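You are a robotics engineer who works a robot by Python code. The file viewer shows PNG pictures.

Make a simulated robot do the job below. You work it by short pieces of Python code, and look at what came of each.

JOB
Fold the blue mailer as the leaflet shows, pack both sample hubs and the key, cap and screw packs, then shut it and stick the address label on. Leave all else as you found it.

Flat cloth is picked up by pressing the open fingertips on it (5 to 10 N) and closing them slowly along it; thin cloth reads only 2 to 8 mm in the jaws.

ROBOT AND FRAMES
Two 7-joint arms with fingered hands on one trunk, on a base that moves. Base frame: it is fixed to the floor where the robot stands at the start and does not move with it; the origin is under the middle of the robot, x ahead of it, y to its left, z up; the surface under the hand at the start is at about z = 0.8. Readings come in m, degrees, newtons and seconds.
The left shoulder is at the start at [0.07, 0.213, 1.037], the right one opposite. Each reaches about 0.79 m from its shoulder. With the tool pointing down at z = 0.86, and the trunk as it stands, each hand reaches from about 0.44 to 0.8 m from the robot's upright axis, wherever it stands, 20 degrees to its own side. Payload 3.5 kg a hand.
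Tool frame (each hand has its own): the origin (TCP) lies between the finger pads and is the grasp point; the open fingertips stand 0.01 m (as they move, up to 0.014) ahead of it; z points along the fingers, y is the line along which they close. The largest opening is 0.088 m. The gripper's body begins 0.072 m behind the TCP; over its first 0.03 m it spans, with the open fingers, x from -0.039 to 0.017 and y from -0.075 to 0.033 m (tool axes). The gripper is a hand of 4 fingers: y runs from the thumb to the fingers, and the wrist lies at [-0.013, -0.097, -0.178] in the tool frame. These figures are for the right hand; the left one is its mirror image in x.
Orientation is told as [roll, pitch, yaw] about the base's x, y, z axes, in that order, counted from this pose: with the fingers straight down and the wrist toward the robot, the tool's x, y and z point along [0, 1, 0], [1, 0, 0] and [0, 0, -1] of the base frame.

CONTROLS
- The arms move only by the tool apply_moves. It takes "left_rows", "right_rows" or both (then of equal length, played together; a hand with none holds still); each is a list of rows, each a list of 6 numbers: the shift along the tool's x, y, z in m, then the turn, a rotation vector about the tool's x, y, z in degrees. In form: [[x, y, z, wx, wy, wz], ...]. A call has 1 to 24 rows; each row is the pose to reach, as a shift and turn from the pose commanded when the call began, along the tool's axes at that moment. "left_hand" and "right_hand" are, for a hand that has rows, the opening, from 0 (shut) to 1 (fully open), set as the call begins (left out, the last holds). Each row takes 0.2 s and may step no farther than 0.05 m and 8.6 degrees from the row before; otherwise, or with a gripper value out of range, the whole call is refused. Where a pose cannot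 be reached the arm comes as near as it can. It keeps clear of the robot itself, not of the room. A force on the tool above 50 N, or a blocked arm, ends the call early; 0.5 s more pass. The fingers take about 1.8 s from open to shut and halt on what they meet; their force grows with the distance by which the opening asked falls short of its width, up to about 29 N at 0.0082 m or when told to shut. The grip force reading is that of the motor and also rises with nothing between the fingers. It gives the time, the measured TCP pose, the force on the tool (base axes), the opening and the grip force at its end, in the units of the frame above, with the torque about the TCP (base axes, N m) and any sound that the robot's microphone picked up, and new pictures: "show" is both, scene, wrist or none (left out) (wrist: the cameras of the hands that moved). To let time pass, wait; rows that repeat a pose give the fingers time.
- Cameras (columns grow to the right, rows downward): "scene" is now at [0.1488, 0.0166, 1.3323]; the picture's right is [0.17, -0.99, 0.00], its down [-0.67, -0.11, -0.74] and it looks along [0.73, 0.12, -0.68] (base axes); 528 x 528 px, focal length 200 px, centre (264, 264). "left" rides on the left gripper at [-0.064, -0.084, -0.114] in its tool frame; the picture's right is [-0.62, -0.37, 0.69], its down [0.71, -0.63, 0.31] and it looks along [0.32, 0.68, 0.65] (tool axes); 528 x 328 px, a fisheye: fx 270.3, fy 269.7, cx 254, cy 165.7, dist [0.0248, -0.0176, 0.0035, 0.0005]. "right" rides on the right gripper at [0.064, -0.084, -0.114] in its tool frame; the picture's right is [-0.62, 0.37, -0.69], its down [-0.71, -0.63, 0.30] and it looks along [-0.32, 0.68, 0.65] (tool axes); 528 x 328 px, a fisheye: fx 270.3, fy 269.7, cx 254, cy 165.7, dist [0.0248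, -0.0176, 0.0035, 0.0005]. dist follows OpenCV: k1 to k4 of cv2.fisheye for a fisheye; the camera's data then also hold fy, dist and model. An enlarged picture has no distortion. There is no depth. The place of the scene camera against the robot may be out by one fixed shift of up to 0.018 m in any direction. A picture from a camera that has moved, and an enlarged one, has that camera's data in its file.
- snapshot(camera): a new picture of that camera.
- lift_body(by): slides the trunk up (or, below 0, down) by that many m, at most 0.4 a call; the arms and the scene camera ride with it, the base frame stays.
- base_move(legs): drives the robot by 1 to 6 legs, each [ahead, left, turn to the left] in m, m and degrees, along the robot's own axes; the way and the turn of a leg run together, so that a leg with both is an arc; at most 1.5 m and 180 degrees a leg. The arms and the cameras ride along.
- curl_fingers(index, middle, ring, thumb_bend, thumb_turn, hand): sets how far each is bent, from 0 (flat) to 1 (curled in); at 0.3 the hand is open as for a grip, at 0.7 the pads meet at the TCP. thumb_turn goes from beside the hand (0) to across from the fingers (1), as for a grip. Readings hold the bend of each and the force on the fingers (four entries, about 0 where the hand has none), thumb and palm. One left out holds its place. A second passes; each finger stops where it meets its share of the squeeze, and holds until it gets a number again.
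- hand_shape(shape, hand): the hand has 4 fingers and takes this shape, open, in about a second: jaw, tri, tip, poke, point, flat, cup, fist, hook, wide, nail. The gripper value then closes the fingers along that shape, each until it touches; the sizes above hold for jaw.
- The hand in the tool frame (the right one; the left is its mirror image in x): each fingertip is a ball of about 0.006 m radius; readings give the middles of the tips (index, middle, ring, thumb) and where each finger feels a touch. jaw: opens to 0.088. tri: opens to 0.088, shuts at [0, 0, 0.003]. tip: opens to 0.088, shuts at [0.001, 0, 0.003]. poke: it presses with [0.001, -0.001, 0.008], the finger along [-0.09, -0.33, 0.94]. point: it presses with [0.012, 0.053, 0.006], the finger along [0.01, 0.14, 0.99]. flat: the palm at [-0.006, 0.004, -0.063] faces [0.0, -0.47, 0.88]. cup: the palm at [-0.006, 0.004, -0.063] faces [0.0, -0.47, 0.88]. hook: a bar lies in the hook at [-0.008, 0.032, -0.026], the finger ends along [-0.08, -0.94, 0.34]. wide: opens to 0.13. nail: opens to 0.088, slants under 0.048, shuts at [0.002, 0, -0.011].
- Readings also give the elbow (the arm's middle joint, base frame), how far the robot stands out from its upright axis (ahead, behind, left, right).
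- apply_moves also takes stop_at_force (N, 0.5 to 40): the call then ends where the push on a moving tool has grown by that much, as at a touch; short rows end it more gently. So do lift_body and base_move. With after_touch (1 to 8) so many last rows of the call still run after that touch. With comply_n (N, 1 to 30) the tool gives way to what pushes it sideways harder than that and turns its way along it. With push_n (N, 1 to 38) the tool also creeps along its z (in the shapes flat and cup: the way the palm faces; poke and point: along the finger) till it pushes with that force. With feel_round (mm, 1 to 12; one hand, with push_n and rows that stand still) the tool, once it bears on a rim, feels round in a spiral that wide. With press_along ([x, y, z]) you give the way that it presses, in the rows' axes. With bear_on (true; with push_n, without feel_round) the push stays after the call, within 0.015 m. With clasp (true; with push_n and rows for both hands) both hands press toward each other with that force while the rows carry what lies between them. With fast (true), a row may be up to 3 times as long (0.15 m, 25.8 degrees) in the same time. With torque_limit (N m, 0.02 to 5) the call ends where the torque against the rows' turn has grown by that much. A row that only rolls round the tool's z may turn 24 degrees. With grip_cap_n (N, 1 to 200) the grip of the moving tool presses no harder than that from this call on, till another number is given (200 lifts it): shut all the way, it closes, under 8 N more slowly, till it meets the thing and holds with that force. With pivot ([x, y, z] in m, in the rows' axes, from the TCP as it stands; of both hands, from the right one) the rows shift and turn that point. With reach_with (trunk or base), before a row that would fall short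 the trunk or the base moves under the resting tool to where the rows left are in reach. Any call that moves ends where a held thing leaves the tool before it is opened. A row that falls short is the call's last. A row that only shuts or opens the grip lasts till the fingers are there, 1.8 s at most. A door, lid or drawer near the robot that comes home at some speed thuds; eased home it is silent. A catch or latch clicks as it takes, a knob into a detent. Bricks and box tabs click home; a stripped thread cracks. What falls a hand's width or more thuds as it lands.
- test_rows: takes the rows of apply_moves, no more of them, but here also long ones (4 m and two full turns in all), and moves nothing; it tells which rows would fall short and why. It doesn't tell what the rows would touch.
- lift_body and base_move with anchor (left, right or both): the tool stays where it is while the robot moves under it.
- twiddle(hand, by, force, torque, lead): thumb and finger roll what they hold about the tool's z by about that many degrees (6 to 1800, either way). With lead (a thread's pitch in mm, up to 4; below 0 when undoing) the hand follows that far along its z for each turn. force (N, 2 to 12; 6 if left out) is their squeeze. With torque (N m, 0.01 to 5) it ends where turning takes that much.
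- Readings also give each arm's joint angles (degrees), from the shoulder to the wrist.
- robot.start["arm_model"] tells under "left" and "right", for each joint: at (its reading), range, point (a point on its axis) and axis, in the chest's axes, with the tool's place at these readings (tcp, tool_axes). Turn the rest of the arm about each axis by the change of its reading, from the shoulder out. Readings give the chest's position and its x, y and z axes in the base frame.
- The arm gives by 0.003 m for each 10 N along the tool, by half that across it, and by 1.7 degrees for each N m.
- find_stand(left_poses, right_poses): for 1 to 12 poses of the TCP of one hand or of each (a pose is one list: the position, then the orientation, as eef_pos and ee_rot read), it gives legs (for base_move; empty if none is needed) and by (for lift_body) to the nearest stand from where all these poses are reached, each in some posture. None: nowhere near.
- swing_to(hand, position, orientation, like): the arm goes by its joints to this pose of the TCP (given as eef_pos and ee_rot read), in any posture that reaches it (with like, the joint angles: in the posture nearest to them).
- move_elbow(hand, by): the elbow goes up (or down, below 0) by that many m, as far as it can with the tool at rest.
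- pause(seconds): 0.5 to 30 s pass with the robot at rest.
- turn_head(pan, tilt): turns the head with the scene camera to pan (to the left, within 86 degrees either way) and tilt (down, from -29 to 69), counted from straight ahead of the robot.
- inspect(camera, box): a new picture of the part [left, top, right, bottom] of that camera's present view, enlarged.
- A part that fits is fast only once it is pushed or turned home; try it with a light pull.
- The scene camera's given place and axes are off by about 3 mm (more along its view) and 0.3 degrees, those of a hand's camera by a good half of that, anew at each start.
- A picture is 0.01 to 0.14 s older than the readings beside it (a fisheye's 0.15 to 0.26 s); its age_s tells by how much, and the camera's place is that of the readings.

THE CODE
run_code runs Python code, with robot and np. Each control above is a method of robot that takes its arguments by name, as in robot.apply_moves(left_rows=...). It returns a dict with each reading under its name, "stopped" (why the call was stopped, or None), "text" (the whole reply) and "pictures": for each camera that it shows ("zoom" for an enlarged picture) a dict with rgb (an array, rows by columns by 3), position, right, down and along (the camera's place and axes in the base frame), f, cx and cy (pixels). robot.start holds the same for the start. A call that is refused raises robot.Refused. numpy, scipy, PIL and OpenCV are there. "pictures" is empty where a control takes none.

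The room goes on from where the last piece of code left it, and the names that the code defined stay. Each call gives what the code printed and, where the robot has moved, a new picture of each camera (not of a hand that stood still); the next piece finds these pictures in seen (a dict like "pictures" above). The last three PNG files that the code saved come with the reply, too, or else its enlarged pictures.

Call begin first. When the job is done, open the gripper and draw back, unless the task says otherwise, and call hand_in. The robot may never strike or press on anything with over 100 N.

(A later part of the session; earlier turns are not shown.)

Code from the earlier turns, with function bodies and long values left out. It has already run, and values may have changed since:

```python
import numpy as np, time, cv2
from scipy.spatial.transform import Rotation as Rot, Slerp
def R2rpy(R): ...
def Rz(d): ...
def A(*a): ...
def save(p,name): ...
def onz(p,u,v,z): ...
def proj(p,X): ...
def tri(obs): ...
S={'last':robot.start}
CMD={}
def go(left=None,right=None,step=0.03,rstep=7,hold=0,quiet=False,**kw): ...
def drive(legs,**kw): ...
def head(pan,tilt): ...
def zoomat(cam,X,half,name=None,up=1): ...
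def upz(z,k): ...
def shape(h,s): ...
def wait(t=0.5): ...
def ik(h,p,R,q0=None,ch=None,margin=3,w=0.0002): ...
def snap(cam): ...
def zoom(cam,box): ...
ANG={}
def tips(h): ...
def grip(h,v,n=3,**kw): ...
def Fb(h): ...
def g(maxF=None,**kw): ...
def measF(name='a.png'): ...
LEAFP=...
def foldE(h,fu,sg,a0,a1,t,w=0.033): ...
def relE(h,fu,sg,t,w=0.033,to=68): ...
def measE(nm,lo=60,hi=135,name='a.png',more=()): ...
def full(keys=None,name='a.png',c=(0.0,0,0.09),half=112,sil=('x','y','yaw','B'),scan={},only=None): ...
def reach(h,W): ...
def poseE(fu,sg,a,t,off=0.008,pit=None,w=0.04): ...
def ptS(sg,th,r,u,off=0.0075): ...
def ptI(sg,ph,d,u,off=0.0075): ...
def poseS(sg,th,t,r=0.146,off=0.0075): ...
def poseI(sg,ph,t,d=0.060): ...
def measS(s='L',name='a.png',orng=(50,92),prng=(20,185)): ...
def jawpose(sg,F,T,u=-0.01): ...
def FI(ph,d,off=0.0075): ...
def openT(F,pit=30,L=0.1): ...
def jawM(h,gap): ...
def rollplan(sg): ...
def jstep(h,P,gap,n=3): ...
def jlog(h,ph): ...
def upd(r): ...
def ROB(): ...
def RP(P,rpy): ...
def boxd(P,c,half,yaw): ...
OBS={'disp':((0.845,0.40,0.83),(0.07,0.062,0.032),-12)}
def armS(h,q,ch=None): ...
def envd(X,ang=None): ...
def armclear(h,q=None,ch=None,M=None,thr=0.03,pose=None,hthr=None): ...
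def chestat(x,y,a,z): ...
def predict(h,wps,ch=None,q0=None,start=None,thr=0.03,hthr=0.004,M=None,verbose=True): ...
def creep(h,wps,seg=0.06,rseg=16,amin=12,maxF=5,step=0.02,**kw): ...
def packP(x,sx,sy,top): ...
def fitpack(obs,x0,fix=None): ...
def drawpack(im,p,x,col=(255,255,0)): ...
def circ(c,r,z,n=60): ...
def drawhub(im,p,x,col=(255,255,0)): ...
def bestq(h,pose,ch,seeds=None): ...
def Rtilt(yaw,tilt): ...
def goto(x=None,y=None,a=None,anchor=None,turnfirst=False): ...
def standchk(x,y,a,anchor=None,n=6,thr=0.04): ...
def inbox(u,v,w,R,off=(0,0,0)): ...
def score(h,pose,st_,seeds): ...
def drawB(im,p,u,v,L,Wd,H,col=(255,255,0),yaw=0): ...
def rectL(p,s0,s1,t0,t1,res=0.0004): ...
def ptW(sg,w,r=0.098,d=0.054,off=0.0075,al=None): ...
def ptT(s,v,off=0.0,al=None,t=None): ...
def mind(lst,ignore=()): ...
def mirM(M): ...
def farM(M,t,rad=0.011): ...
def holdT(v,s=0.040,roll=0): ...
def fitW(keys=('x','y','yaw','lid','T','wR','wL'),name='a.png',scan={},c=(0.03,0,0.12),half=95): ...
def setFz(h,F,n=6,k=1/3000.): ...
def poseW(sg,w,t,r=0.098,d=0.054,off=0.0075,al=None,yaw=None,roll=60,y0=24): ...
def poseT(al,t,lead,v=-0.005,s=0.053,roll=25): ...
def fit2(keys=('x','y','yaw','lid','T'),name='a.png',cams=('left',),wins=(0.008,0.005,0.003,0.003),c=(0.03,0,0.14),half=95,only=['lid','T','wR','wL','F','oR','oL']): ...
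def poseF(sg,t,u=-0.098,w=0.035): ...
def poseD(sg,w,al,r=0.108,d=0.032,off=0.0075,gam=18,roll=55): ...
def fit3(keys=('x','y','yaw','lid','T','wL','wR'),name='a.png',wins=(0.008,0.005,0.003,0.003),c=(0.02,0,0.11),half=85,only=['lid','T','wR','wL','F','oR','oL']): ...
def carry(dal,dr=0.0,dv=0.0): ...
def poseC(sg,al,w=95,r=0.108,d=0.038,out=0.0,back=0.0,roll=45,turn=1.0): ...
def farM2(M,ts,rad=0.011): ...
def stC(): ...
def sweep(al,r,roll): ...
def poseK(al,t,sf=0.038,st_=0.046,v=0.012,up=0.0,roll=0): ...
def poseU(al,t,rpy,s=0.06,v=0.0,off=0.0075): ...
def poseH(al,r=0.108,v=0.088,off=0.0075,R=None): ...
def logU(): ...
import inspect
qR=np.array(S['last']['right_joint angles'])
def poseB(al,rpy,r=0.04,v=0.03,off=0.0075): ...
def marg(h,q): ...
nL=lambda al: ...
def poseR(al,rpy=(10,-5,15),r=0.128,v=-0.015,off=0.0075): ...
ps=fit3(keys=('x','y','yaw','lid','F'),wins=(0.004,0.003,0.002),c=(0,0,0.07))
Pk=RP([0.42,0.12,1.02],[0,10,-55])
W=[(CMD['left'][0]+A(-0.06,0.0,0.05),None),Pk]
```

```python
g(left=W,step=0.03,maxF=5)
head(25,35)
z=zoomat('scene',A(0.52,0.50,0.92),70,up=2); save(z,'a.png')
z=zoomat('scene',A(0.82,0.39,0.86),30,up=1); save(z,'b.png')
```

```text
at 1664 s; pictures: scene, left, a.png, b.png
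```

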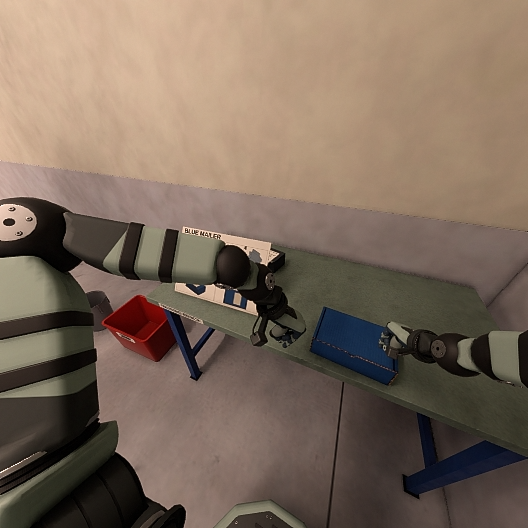

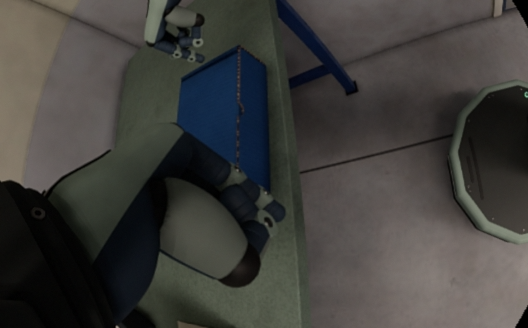

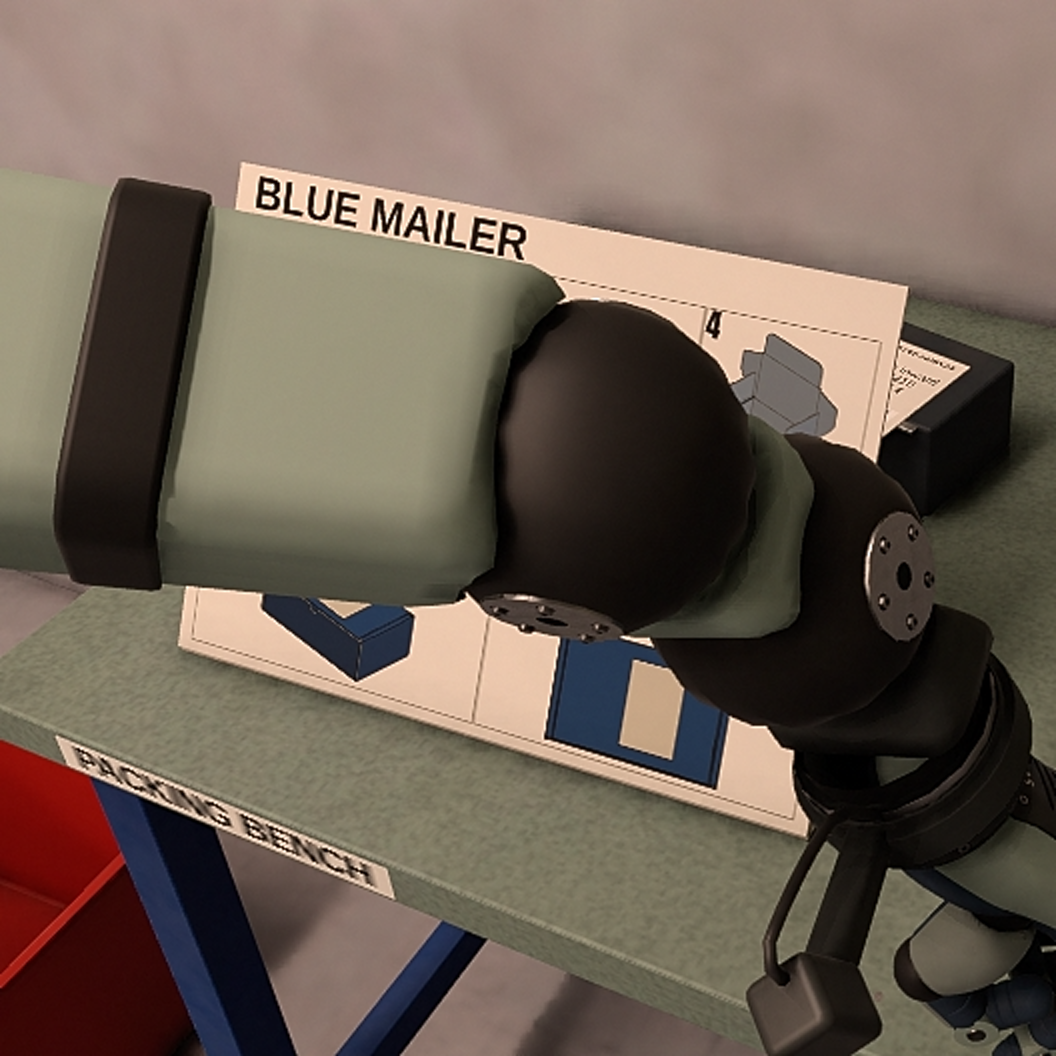

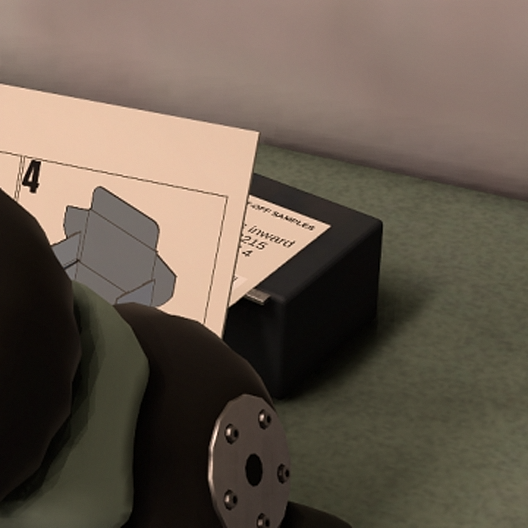

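```python
LAB={'x':0.755,'y':0.4185,'z':0.876,'yaw':-13.0}
def L2W(p): return A(LAB['x'],LAB['y'],LAB['z'])+Rz(LAB['yaw'])@np.array(p,float)
def W2L(p): return Rz(LAB['yaw']).T@(np.array(p,float)-A(LAB['x'],LAB['y'],LAB['z']))
def Rpinch(psi,pitch=0,tilt=0):
    z=A(np.cos(np.radians(psi)),np.sin(np.radians(psi)),0); y=A(0,0,-1.); x=np.cross(y,z); R=np.c_[x,y,z]
    R=R@Rot.from_euler('x',-tilt,degrees=True).as_matrix()
    return Rot.from_euler('y',pitch,degrees=True).as_matrix()@R
def poseL(p,psi,pitch=0,tilt=0): return (L2W(p),Rz(LAB['yaw'])@Rpinch(psi,pitch,tilt))
print(Rpinch(90,0,10).round(2), Rpinch(0,10).round(2))
print(type(OBS['disp']),np.shape(OBS['disp']), np.array(OBS['disp']).min(0),np.array(OBS['disp']).max(0), LEAFP.min(0),LEAFP.max(0))
qR=np.array(S['last']['right_joint angles'])
for stand in [(0.15,0.15,20,1.14),(0.15,0.10,25,1.14),(0.17,0.15,30,1.18),(0.17,0.05,30,1.14)]:
    ch=chestat(*stand)
    for psi,pitch in ((60,0),(70,0),(80,0),(60,15),(70,15)):
        P=poseL((0.012,-0.015,0),psi,pitch); q,e,ea=ik('right',*P,qR,ch)
        print(stand,psi,pitch,round(e*1000),q.round(),armclear('right',q,ch,M=jawM('right',0.02),thr=0.06))
```

```text
[[ 1.   -0.    0.  ]
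 [-0.   -0.17  0.98]
 [ 0.   -0.98 -0.17]] [[ 0.   -0.17  0.98]
 [-1.    0.    0.  ]
 [ 0.   -0.98 -0.17]]
Traceback (most recent call last):
  File "code200", line 10, in <module>
    print(type(OBS['disp']),np.shape(OBS['disp']), np.array(OBS['disp']).min(0),np.array(OBS['disp']).max(0), LEAFP.min(0),LEAFP.max(0))
                            ~~~~~~~~^^^^^^^^^^^^^
ValueError: setting an array element with a sequence. The requested array has an inhomogeneous shape after 1 dimensions. The detected shape was (3,) + inhomogeneous part.
at 1664 s; pictures: none, as the robot has not moved
```

```python
print(OBS['disp'], LEAFP.min(0),LEAFP.max(0),len(LEAFP))
qR=np.array(S['last']['right_joint angles'])
for stand in [(0.15,0.15,20,1.14),(0.15,0.10,25,1.14),(0.17,0.15,30,1.18),(0.17,0.05,30,1.14)]:
    ch=chestat(*stand)
    for psi,pitch in ((60,0),(70,0),(80,0),(60,15),(70,15)):
        P=poseL((0.012,-0.015,0),psi,pitch); q,e,ea=ik('right',*P,qR,ch)
        print(stand,psi,pitch,round(e*1000),q.round(),armclear('right',q,ch,M=jawM('right',0.02),thr=0.06))
```

```text
((0.824, 0.405, 0.84), (0.072, 0.062, 0.043), -12) [0.4465 0.305  0.8   ] [0.632 0.726 1.07 ] 936
(0.15, 0.15, 20, 1.14) 60 0 0 [ 91.  11.  59.  78.  18.  27. 124.] {'fore-leaf': 7, 'wrist-leaf': 9, 'hand-table': 39, 'hand-disp': -25}
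(0.15, 0.15, 20, 1.14) 70 0 0 [ 94.  12.  51.  77.   8.  16. 119.] {'fore-leaf': 36, 'wrist-leaf': 38, 'wrist-disp': 59, 'hand-table': 39, 'hand-disp': -25}
(0.15, 0.15, 20, 1.14) 80 0 0 [ 95.  13.  47.  73.   1.   4. 113.] {'wrist-disp': 58, 'hand-table': 39, 'hand-disp': -25}
(0.15, 0.15, 20, 1.14) 60 15 0 [ 96.  10.  55.  75.  18.   9. 137.] {'fore-leaf': 22, 'wrist-leaf': 23, 'hand-table': 42, 'hand-disp': -21}
(0.15, 0.15, 20, 1.14) 70 15 0 [ 95.  13.  52.  73.   8.   0. 129.] {'fore-leaf': 53, 'wrist-leaf': 54, 'hand-table': 41, 'hand-disp': -21}
(0.15, 0.1, 25, 1.14) 60 0 0 [ 88.  10.  63.  72.  22.  28. 124.] {'fore-leaf': 7, 'wrist-leaf': 9, 'hand-table': 39, 'hand-disp': -25}
(0.15, 0.1, 25, 1.14) 70 0 0 [ 92.  12.  55.  72.  12.  17. 120.] {'fore-leaf': 36, 'wrist-leaf': 38, 'wrist-disp': 59, 'hand-table': 39, 'hand-disp': -25}
(0.15, 0.1, 25, 1.14) 80 0 0 [ 93.  13.  50.  70.   4.   5. 114.] {'wrist-disp': 58, 'hand-table': 39, 'hand-disp': -25}
(0.15, 0.1, 25, 1.14) 60 15 0 [ 93.  10.  59.  69.  22.  10. 138.] {'fore-leaf': 22, 'wrist-leaf': 23, 'hand-table': 42, 'hand-disp': -21}
(0.15, 0.1, 25, 1.14) 70 15 0 [ 93.  12.  55.  68.  12.   2. 130.] {'fore-leaf': 53, 'wrist-leaf': 54, 'hand-table': 41, 'hand-disp': -21}
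(0.17, 0.15, 30, 1.18) 60 0 0 [ 89.  23.  53.  89.  12.  37. 125.] {'fore-leaf': 7, 'wrist-leaf': 9, 'hand-table': 39, 'hand-disp': -25}
(0.17, 0.15, 30, 1.18) 70 0 0 [ 94.  24.  43.  89.   1.  27. 119.] {'fore-leaf': 36, 'wrist-leaf': 38, 'wrist-disp': 59, 'hand-table': 39, 'hand-disp': -25}
(0.17, 0.15, 30, 1.18) 80 0 0 [ 95.  24.  38.  86.  -8.  15. 113.] {'wrist-disp': 58, 'hand-table': 39, 'hand-disp': -25}
(0.17, 0.15, 30, 1.18) 60 15 0 [ 109.  -20.  -13.   87.  -25.   25. -169.] {'fore-leaf': 11, 'wrist-leaf': 23, 'hand-table': 42, 'hand-disp': -21}
(0.17, 0.15, 30, 1.18) 70 15 0 [ 96.  25.  42.  86.  -0.  12. 131.] {'fore-leaf': 53, 'wrist-leaf': 54, 'hand-table': 41, 'hand-disp': -21}
(0.17, 0.05, 30, 1.14) 60 0 0 [ 86.   9.  69.  70.  26.  32. 124.] {'fore-leaf': 7, 'wrist-leaf': 9, 'hand-table': 39, 'hand-disp': -25}
(0.17, 0.05, 30, 1.14) 70 0 0 [ 91.  11.  58.  71.  16.  21. 122.] {'fore-leaf': 36, 'wrist-leaf': 38, 'wrist-disp': 59, 'hand-table': 39, 'hand-disp': -25}
(0.17, 0.05, 30, 1.14) 80 0 0 [ 93.  12.  52.  70.   7.   9. 116.] {'wrist-disp': 58, 'hand-table': 39, 'hand-disp': -25}
(0.17, 0.05, 30, 1.14) 60 15 0 [ 109.  -20.    2.   69.  -10.    8. -166.] {'fore-leaf': 20, 'wrist-leaf': 23, 'hand-table': 42, 'hand-disp': -21}
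(0.17, 0.05, 30, 1.14) 70 15 0 [ 92.  12.  57.  68.  15.   6. 132.] {'fore-leaf': 53, 'wrist-leaf': 54, 'hand-table': 41, 'hand-disp': -21}
at 1664 s; pictures: none, as the robot has not moved
```

```python
ST=(0.15,0.12,22)
Pw=poseL((0.0,-0.16,0.09),75,0)
Rrel=Rz(-ST[2])@Pw[1]; prel=Rz(-ST[2])@(Pw[0]-A(ST[0],ST[1],0)); print(prel,R2rpy(Rrel))
X,Y,Aa=S['last']['robot x, y, heading']
PtR=(A(X,Y,0)+Rz(Aa+1e-9)@(prel+A(-0.05,0,0.03)),Rz(Aa+1e-9)@Rrel); print(PtR[0])
WR=[(CMD['right'][0]+A(0,0,0.05),None),PtR]
print(predict('right',WR,M=jawM('right',0.088))); print(reach('right',WR))
for pk in ([0.33,0.30,1.12],[0.30,0.36,1.1],[0.36,0.2,1.15]):
  for rpy in ([0,10,-55],[0,0,-20]):
    print(pk,rpy); predict('left',[RP(pk,rpy)])
```

```text
solution.py:74: UserWarning: Gimbal lock detected. Setting third angle to zero since it is not possible to uniquely determine all angles.
[ 0.581  -0.0809  0.966 ] [140.  90.   0.]
[ 0.3804 -0.0775  0.996 ]
pred right {} ikerr 0.0000 q [138  25  18 126 -10  21 127]
({}, array([138.2535,  24.8546,  18.2528, 125.7814,  -9.635 ,  20.7467, 126.9888]), np.float64(3.1673277200621306e-06))
True
[0.33, 0.3, 1.12] [0, 10, -55]
pred left {} ikerr 0.0243 q [167  69  53 119  81 -43 -90]
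[0.33, 0.3, 1.12] [0, 0, -20]
pred left {} ikerr 0.0503 q [167  77  62 133  81 -24 -50]
[0.3, 0.36, 1.1] [0, 10, -55]
pred left {} ikerr 0.0916 q [ 167   65   38  110   81  -45 -105]
[0.3, 0.36, 1.1] [0, 0, -20]
pred left {} ikerr 0.1140 q [167  79  52 126  81 -23 -62]
[0.36, 0.2, 1.15] [0, 10, -55]
pred left {} ikerr 0.0000 q [167  53  53 119  62 -46 -69]
[0.36, 0.2, 1.15] [0, 0, -20]
pred left {} ikerr 0.0000 q [167  59  66 133  72 -27 -30]
at 1664 s; pictures: scene
```

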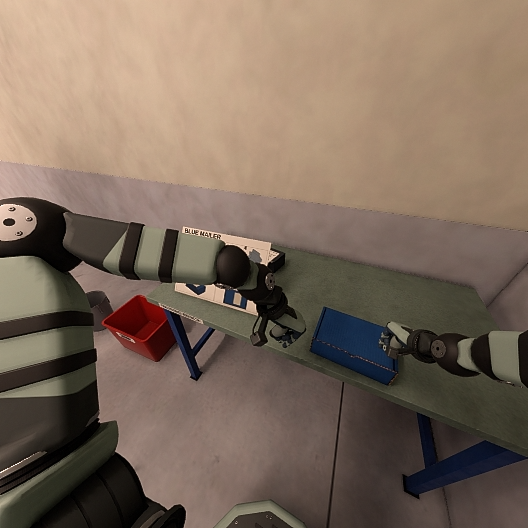

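```python
import warnings; warnings.filterwarnings('ignore')
g(left=[RP([0.36,0.2,1.05],[0,10,-55])],step=0.03,maxF=5)
g(right=WR[:1],step=0.02,maxF=5)
shape('right','tip')
creep('right',WR[1:],seg=0.08,rseg=25)
print(S['last']['right_joint angles'],S['last']['right_elbow'])
res=standchk(*ST)
```

```text
right at [0.3812, -0.0768, 0.9965] [-77.5, 89.9, 142.1] q [138  25  19 126  -8  21 127] {}
[138.4, 25.4, 19.0, 126.5, -8.5, 21.3, 127.4] [0.1209, -0.3293, 1.3228]
standchk {}
at 1678 s; pictures: scene, right, left
```

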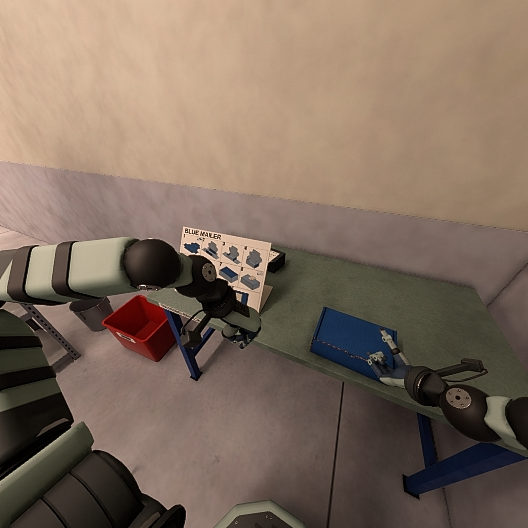

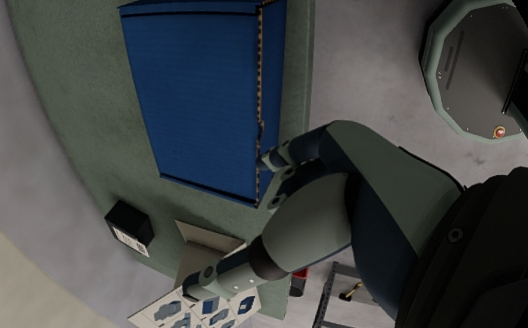

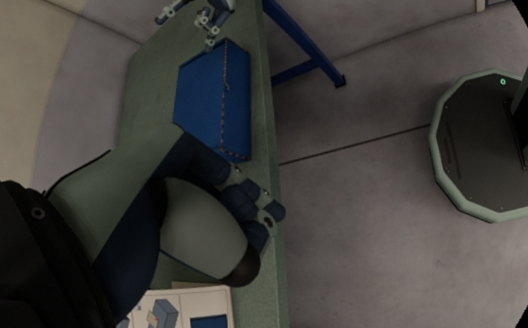

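```python
goto(0.0,0.12,22); print(S['last']['robot x, y, heading'],S['last']['stopped'])
print(standchk(*ST))
goto(*ST); print(S['last']['robot x, y, heading'],S['last']['stopped'], CMD['right'][0], S['last']['right_eef_pos'],S['last']['chest position'])
head(0,42)
z=zoomat('scene',A(0.62,0.42,0.90),120,up=2); save(z,'a.png')
z=zoomat('right',L2W((0.04,0,0)),50,up=2); save(z,'b.png')
```

```text
base [-0.0029, 0.1168, 22.1] None
[-0.0029, 0.1168, 22.1] None
standchk {}
{}
base [0.1552, 0.1214, 22.0] None
[0.1552, 0.1214, 22.0] None [0.6745 0.245  0.9954] [0.6745, 0.245, 0.9954] [0.1565, 0.1203, 1.1378]
at 1689 s; pictures: scene, right, left, a.png, b.png
```

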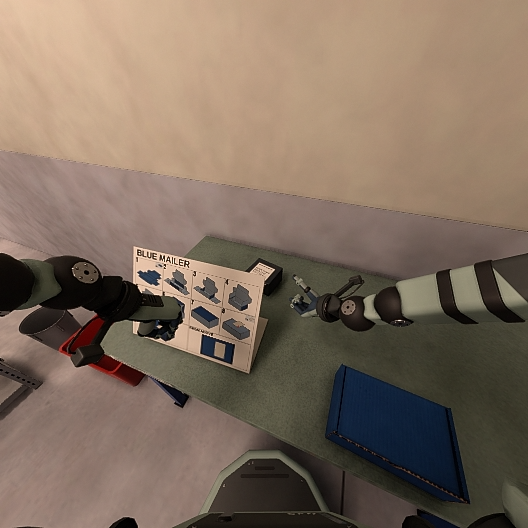

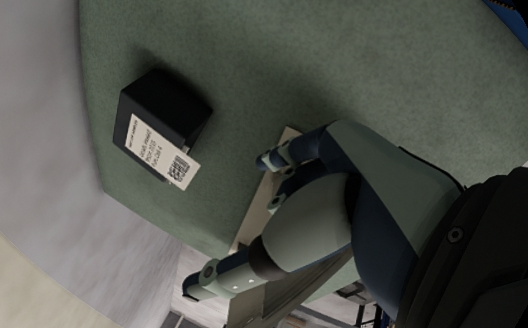

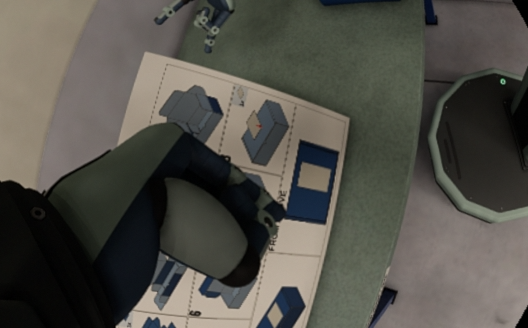

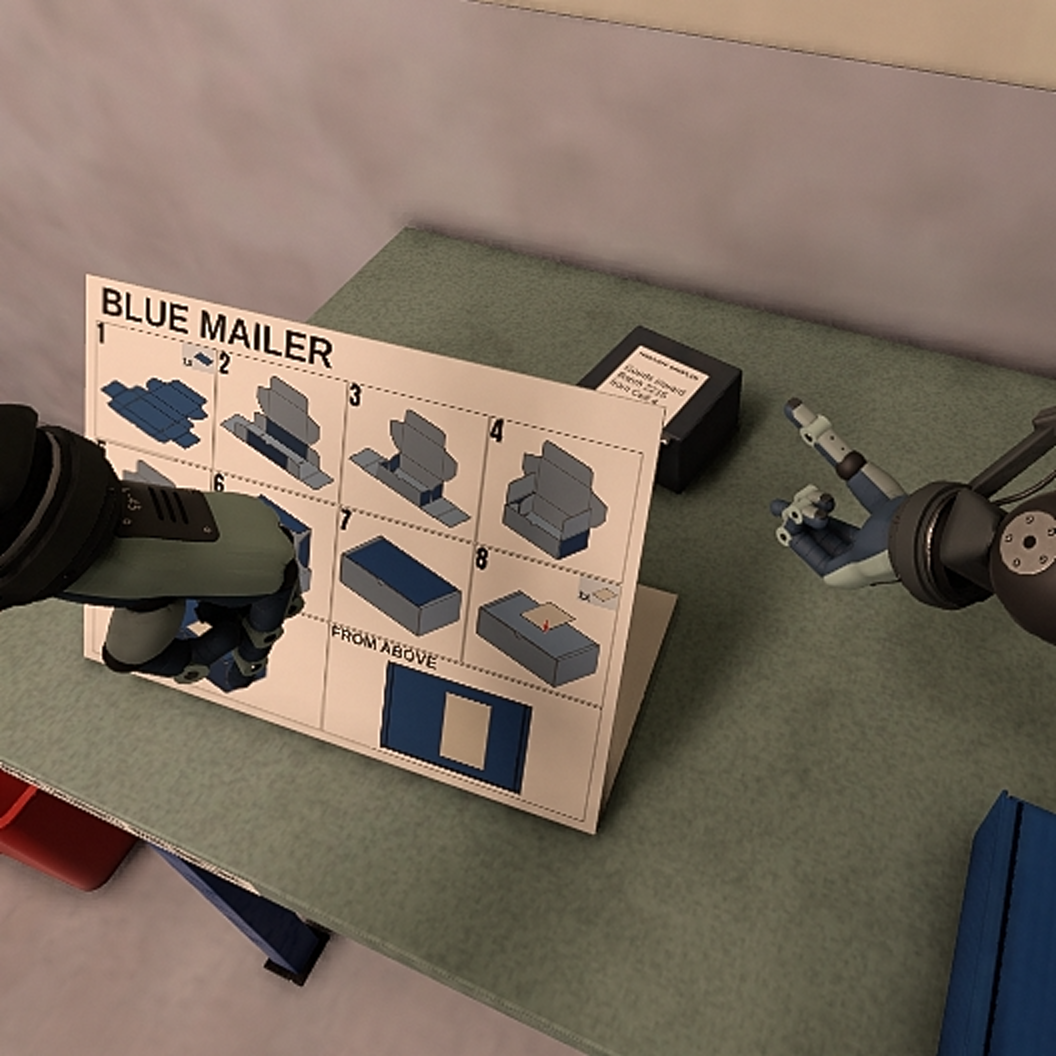

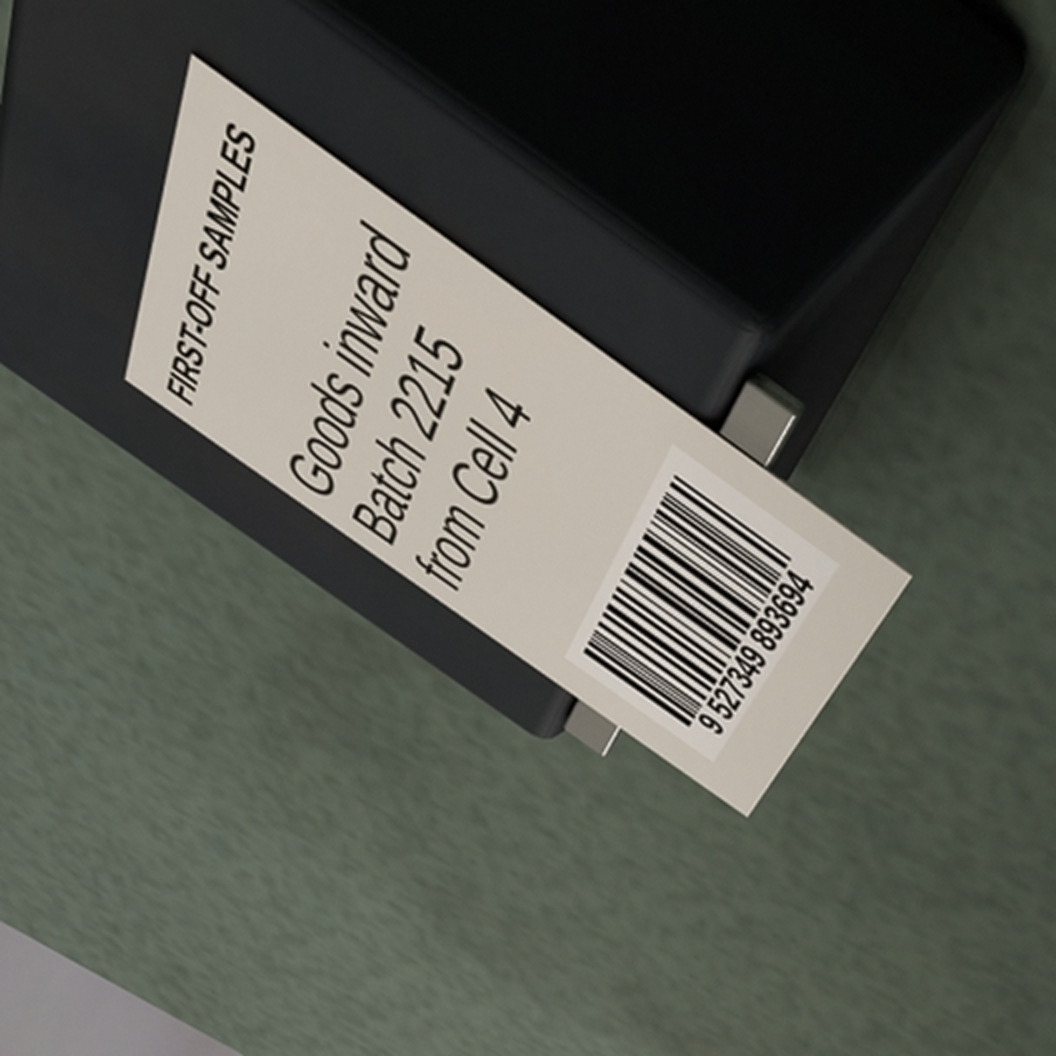

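```python
V1=z
print({k:(v if k!='rgb' else v.shape) for k,v in V1.items()})
cor1={'FR':(191,54),'FL':(124,379),'NR':(912,576),'NL':(748,817)}
for k,(u,v) in cor1.items(): print(k,onz(V1,u,v,0.876).round(4))
p=snap('scene')
zl=upz(zoom('scene',[194,322,242,370]),2); save(zl,'a.png')
zl2=upz(zoom('left',[255,120,365,230]),2); save(zl2,'b.png')
```

```text
{'position': array([0.6756, 0.1149, 1.0802]), 'right': array([-0.8752, -0.3135, -0.3682]), 'down': array([-0.4829,  0.6076,  0.6306]), 'along': array([ 0.026 ,  0.7297, -0.6832]), 'f': 2492.4, 'cx': 1408.5, 'cy': 577.1, 'age_s': 0.175, 'rgb': (1056, 1056, 3)}
FR [0.8538 0.3575 0.876 ]
FL [0.8692 0.4316 0.876 ]
NR [0.7427 0.3799 0.876 ]
NL [0.7579 0.4538 0.876 ]
at 1692 s; pictures: a.png, b.png
```

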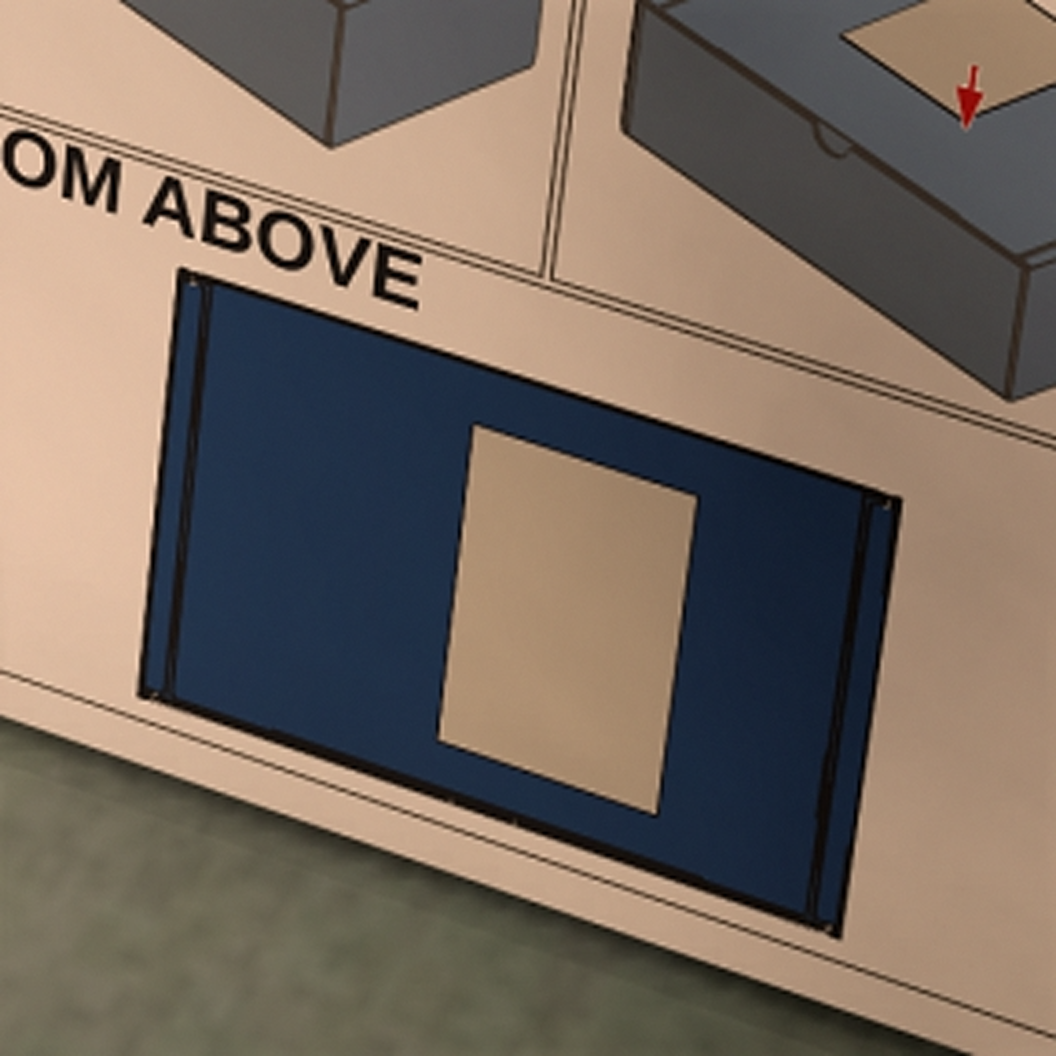

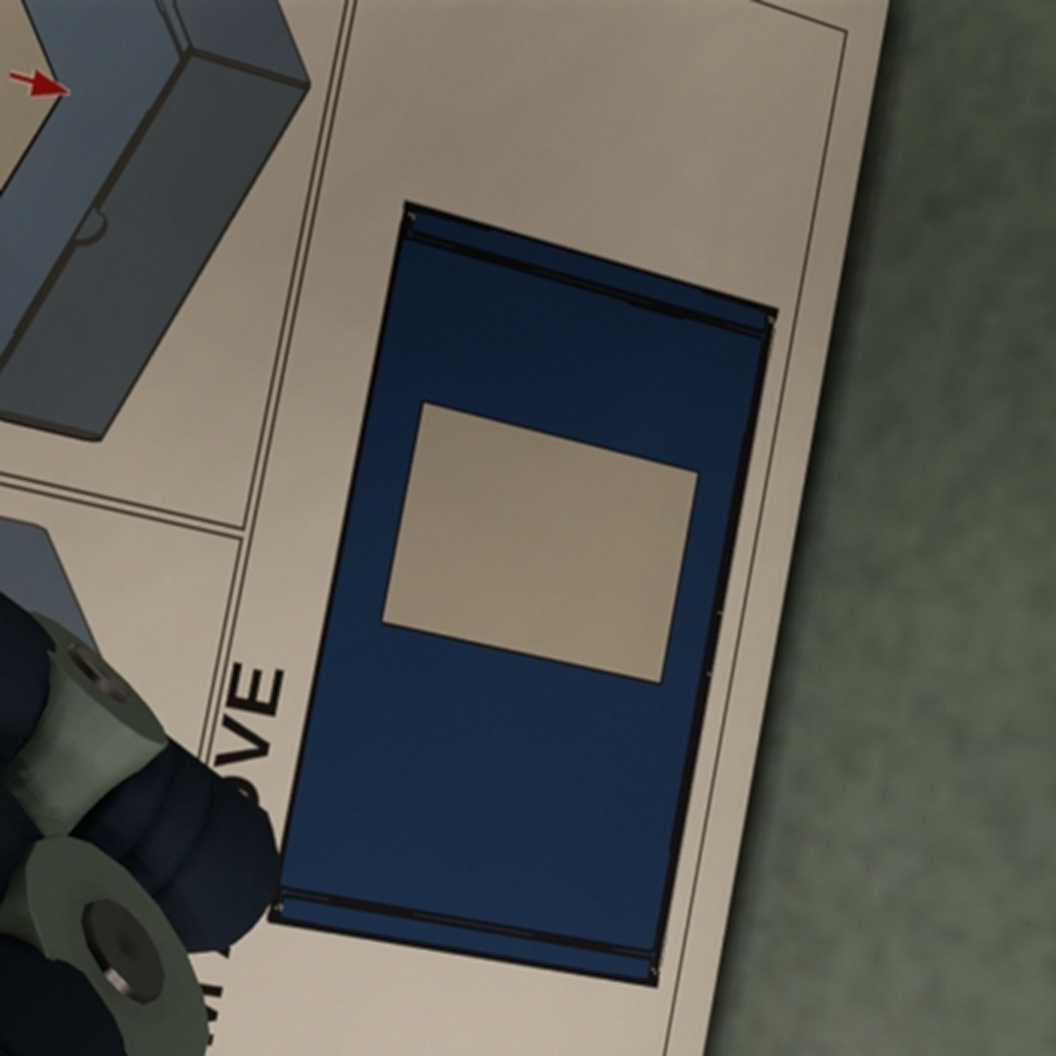

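```python
dst=np.float32([[0.0785,0.122],[0.0785,-0.122],[-0.0785,-0.122],[-0.0785,0.122]])
for src,lab in (([[179,267],[903,498],[840,939],[137,696]],[[473,425],[698,496],[657,816],[438,741]]),([[268,920],[405,201],[778,310],[657,987]],[[383,622],[423,402],[699,472],[661,684]])):
    H=cv2.getPerspectiveTransform(np.float32(src),dst); q=cv2.perspectiveTransform(np.float32([lab]),H)[0]; print(q.round(4),q.mean(0).round(4))
C1={k:onz(V1,u,v,0.876) for k,(u,v) in cor1.items()}
n=(C1['NR']+C1['NL'])/2; f=(C1['FR']+C1['FL'])/2
LAB.update(x=n[0],y=n[1],yaw=np.degrees(np.arctan2(*(f-n)[[1,0]]))); print(LAB,np.linalg.norm(f-n))
for nm,(u,v) in {'plate front R':(803,405),'plate back R':(752,372),'plate front L':(606,755),'body corner':(757,327)}.items(): print(nm,W2L(onz(V1,u,v,0.8745)).round(4))
OBS['disp']=(tuple(L2W((0.085,0,-0.038))),(0.056,0.060,0.038),LAB['yaw'])
P=poseL((-0.005,-0.085,0.015),75); print(predict('right',[P],thr=0.04)); print(reach('right',[P]))
```

```text
[[ 0.0566  0.018 ]
 [ 0.0572 -0.0576]
 [-0.0575 -0.0579]
 [-0.0575  0.0174]] [-0.0003 -0.02  ]
[[ 0.0568  0.0179]
 [ 0.0573 -0.0575]
 [-0.0575 -0.0582]
 [-0.0576  0.0179]] [-0.0002 -0.02  ]
{'x': np.float64(0.7502897045415957), 'y': np.float64(0.41687759788263506), 'z': 0.876, 'yaw': np.float64(-11.346857384483483)} 0.11346356075891019
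plate front R [ 0.0237 -0.0518 -0.0015]
plate back R [ 0.0315 -0.0511 -0.0015]
plate front L [ 0.0242  0.0497 -0.0015]
body corner [ 0.0335 -0.0591 -0.0015]
pred right {} ikerr 0.0000 q [111  11  25  95 -12  18 128]
({}, array([110.9776,  11.3629,  25.0431,  94.7286, -12.3943,  17.9619, 128.0206]), np.float64(1.8471940845545876e-06))
True
at 1694 s; pictures: scene
```

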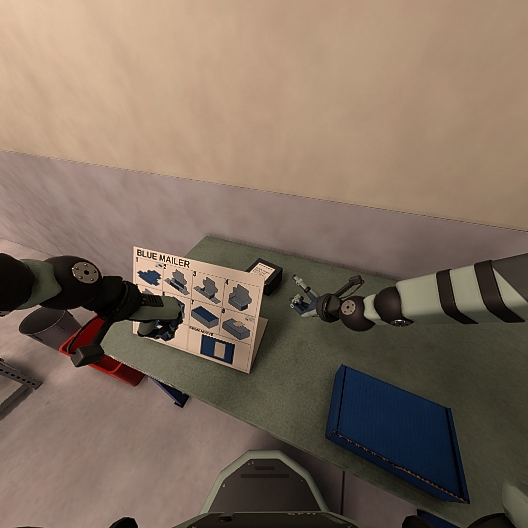

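```python
creep('right',[P],seg=0.06)
g(right=[CMD['right']],hold=3)
V2=zoomat('right',L2W((0.05,0,0)),125,up=2); save(V2,'b.png'); print(V2['position'],W2L(V2['position']))
for k in C1: print(k,np.round(proj(V2,C1[k]),1))
```

```text
right at [0.7274, 0.3351, 0.8906] [116.2, 89.8, -0.1] q [111  12  26  96 -12  19 127] {}
[0.7351 0.2038 0.9745] [ 0.027  -0.2119  0.0985]
FR [[508.3 244. ]]
FL [[498.2 387.5]]
NR [[880.8 518.3]]
NL [[791.5 593.5]]
at 1701 s; pictures: scene, right, b.png
```

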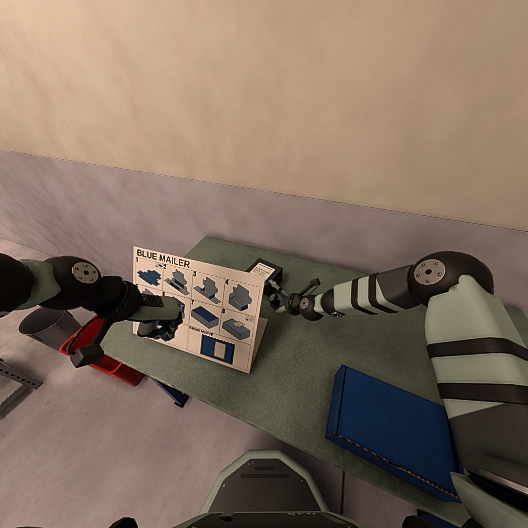

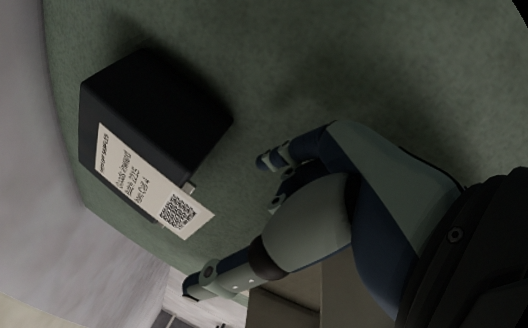

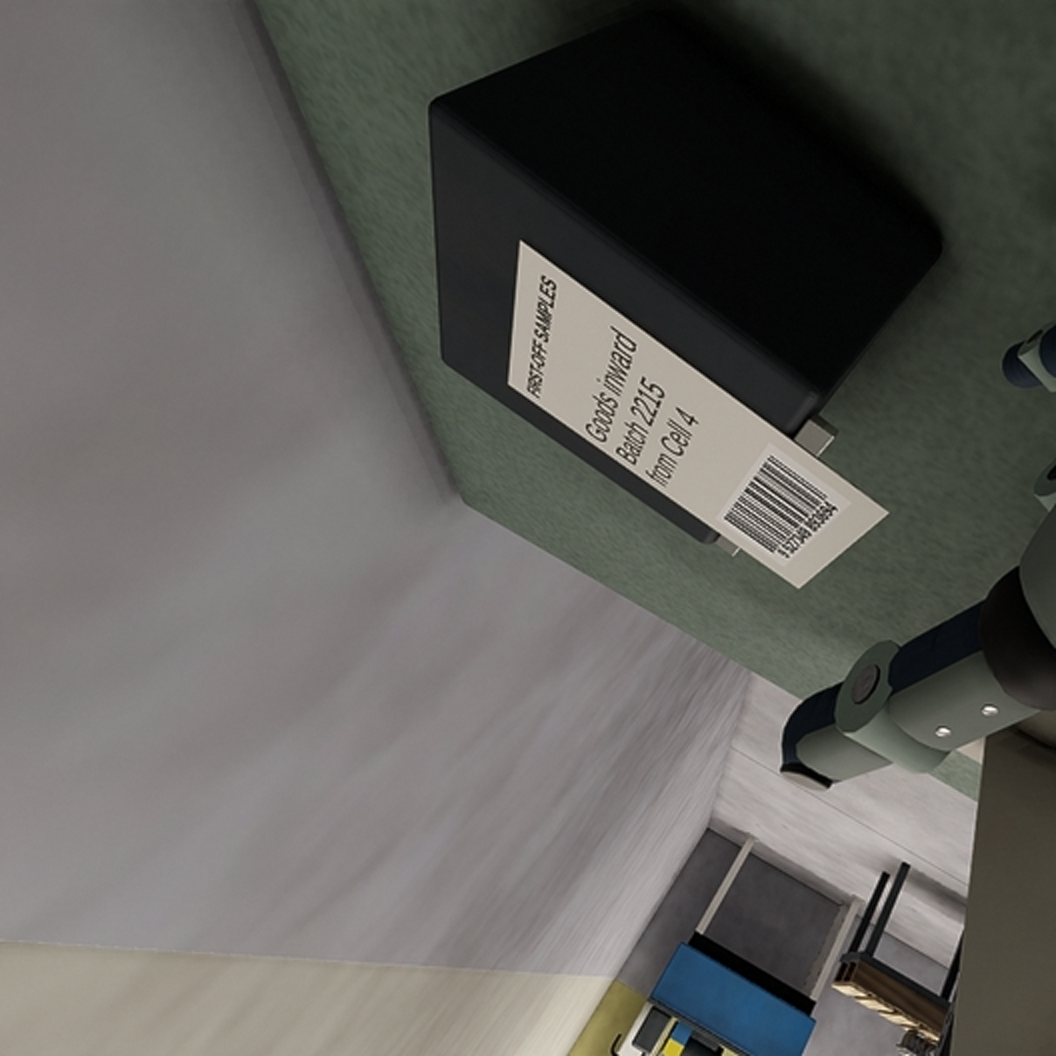

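```python
cor2={'FR':(521,240),'FL':(508,385),'NR':(889,513),'NL':(799,589)}
for k in cor1:
    print(k,tri([(V1,*cor1[k]),(V2,*cor2[k])]))
from scipy.optimize import least_squares
LC={'FR':(0.115,-0.038),'FL':(0.115,0.038),'NR':(0,-0.038),'NL':(0,0.038)}
def res(x,views):
    o=[]
    for V,c in views:
        for k in c:
            X=A(*x[:3])+Rz(x[3])@A(*LC[k],0); o+=list((proj(V,X)[0]-c[k])/V['f'])
    return np.array(o)*1000
for views in ([(V1,cor1)],[(V2,cor2)],[(V1,cor1),(V2,cor2)]):
    s=least_squares(res,[0.75,0.417,0.876,-11.3],args=(views,)); print(s.x.round(4),np.abs(s.fun).max().round(2))
```

```text
FR (array([0.8659, 0.3742, 0.8621]), [0.0001, 0.0001])
FL (array([0.876 , 0.4441, 0.868 ]), [0.0007, 0.0007])
NR (array([0.7425, 0.3815, 0.8736]), [0.0012, 0.0012])
NL (array([0.7579, 0.458 , 0.8726]), [0.0013, 0.0013])
[  0.7513   0.421    0.8733 -11.495 ] 0.58
[  0.7492   0.4195   0.8721 -11.4402] 1.68
[  0.7499   0.4204   0.8722 -11.4618] 5.64
at 1701 s; pictures: none, as the robot has not moved
```

```python
LAB.update(x=0.7494,y=0.4197,z=0.8724,yaw=-11.45)
OBS['disp']=(tuple(L2W((0.088,0,-0.037))),(0.056,0.060,0.036),LAB['yaw'])
grip('right',0.35,n=8); print(S['last']['right_fingertips'])
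PSI=78
W=[poseL((0.002,-0.065,0.0),PSI),poseL((0.0105,-0.016,0.0),PSI)]
print(predict('right',W,thr=0.05,hthr=0.02))
g(right=W[:1],step=0.01,hold=2,maxF=4)
r=go(right=W[1:],step=0.005,stop_at_force=2.5,quiet=True); g(right=[CMD['right']],hold=3)
print([W2L(t).round(4) for t in tips('right')], S['last']['right_finger forces'],S['last']['right_mean force'])
V3=zoomat('right',L2W((0.03,0,0)),130,up=2); save(V3,'b.png')
for k in LC: print(k,np.round(proj(V3,L2W((*LC[k],0))),1))
```

```text
[[0.0005, 0.0202, 0.0027], [-0.0074, -0.0032, -0.0395], [-0.0208, -0.005, -0.046], [0.0003, -0.0218, 0.0026]]
pred right {'hand-disp': (14, 1.0)} ikerr 0.0000 q [101   3  29  73 -10   7 131]
({'hand-disp': (14, 1.0)}, array([101.3474,   3.0367,  28.9389,  72.9388,  -9.9114,   7.4137, 130.5858]), np.float64(3.554580533543948e-06))
[array([ 0.0124, -0.0138, -0.0188]), array([-0.0044, -0.0533,  0.0047]), array([-0.0189, -0.0568,  0.0065]), array([ 0.0121, -0.0138,  0.0232])] [0.1, 0.0, 0.1, 0.0, 0.1, 0.0] [-0.44, -0.18, -0.55]
FR [[252.3  26. ]]
FL [[216.5 297.4]]
NR [[842.5 511. ]]
NL [[645.9 618.6]]
at 1711 s; pictures: scene, right, b.png
```

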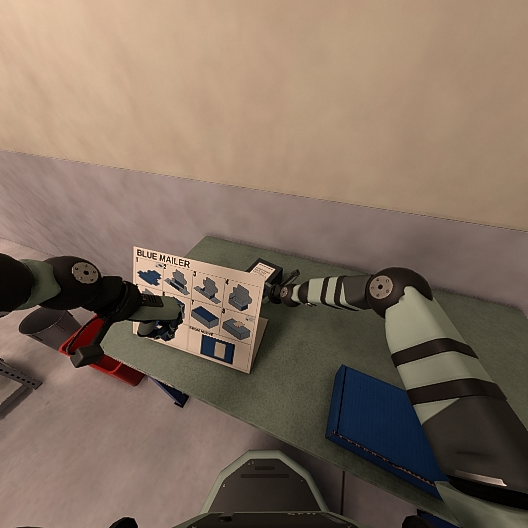

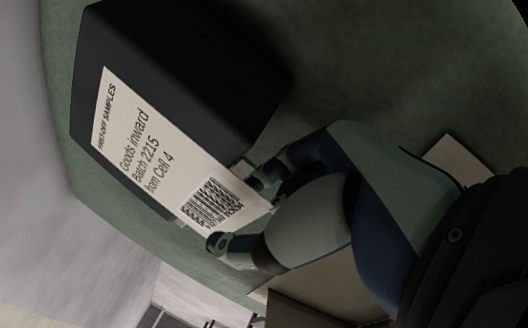

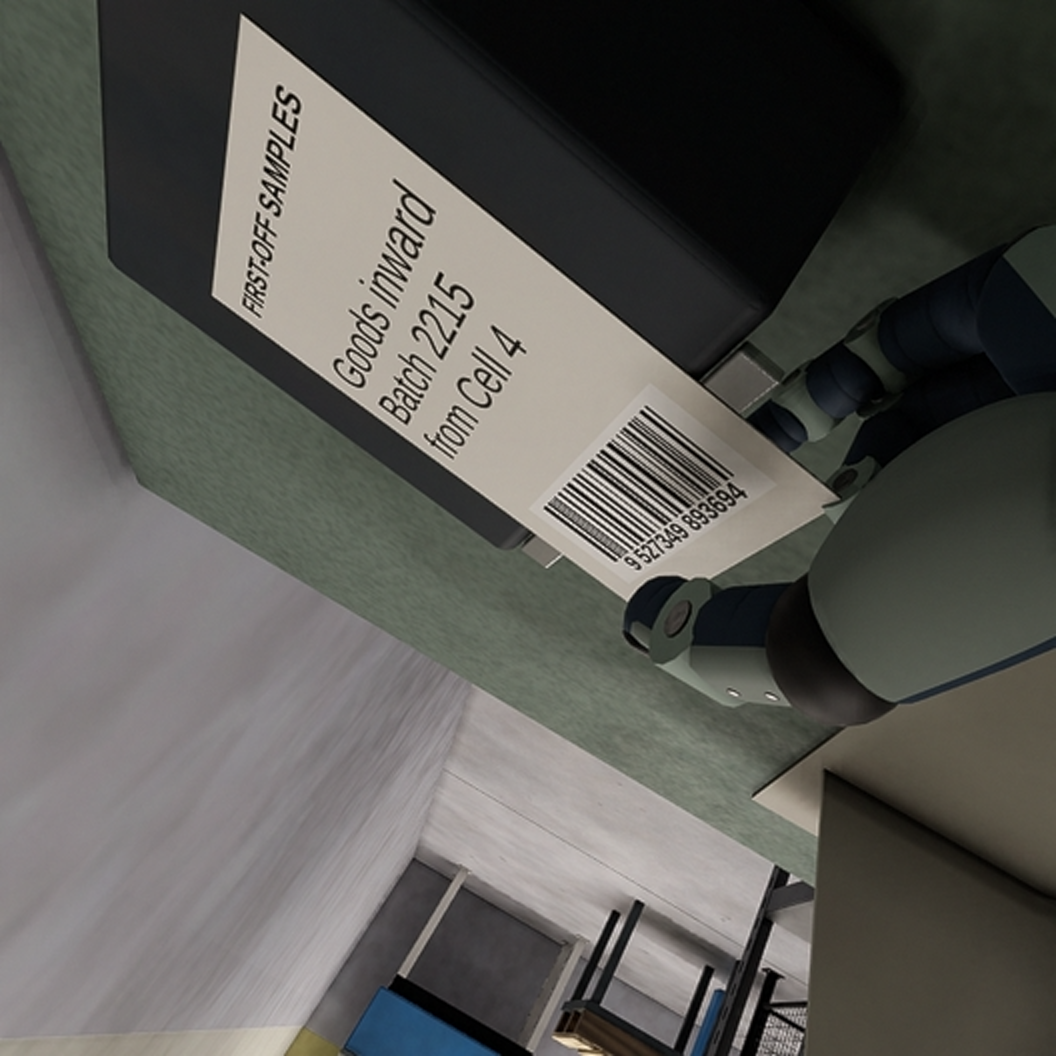

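```python
cor3={'FR':(241,14),'FL':(212,296),'NR':(839,502)}
s=least_squares(res,[0.75,0.417,0.876,-11.3],args=([(V3,cor3)],)); print(s.x.round(4),np.abs(s.fun).max().round(2))
g(right=[(CMD['right'][0]+A(0,0,-0.0015),None)],step=0.002,hold=2)
grip('right',0.12,n=6); print([W2L(t).round(4) for t in tips('right')], S['last']['right_finger forces'],S['last']['right_mean force'])
V4=zoomat('right',L2W((0.012,-0.014,0)),50,up=2); save(V4,'a.png')
```

```text
[  0.7504   0.4178   0.8726 -10.7644] 2.26
[array([ 0.0117, -0.012 , -0.0121]), array([-0.0053, -0.052 ,  0.003 ]), array([-0.0213, -0.0566,  0.0067]), array([ 0.0098, -0.0131,  0.0121])] [0.0, 0.1, 0.0, 0.0, 0.0, 0.1] [-0.04, 0.12, 0.01]
at 1714 s; pictures: scene, right, a.png
```

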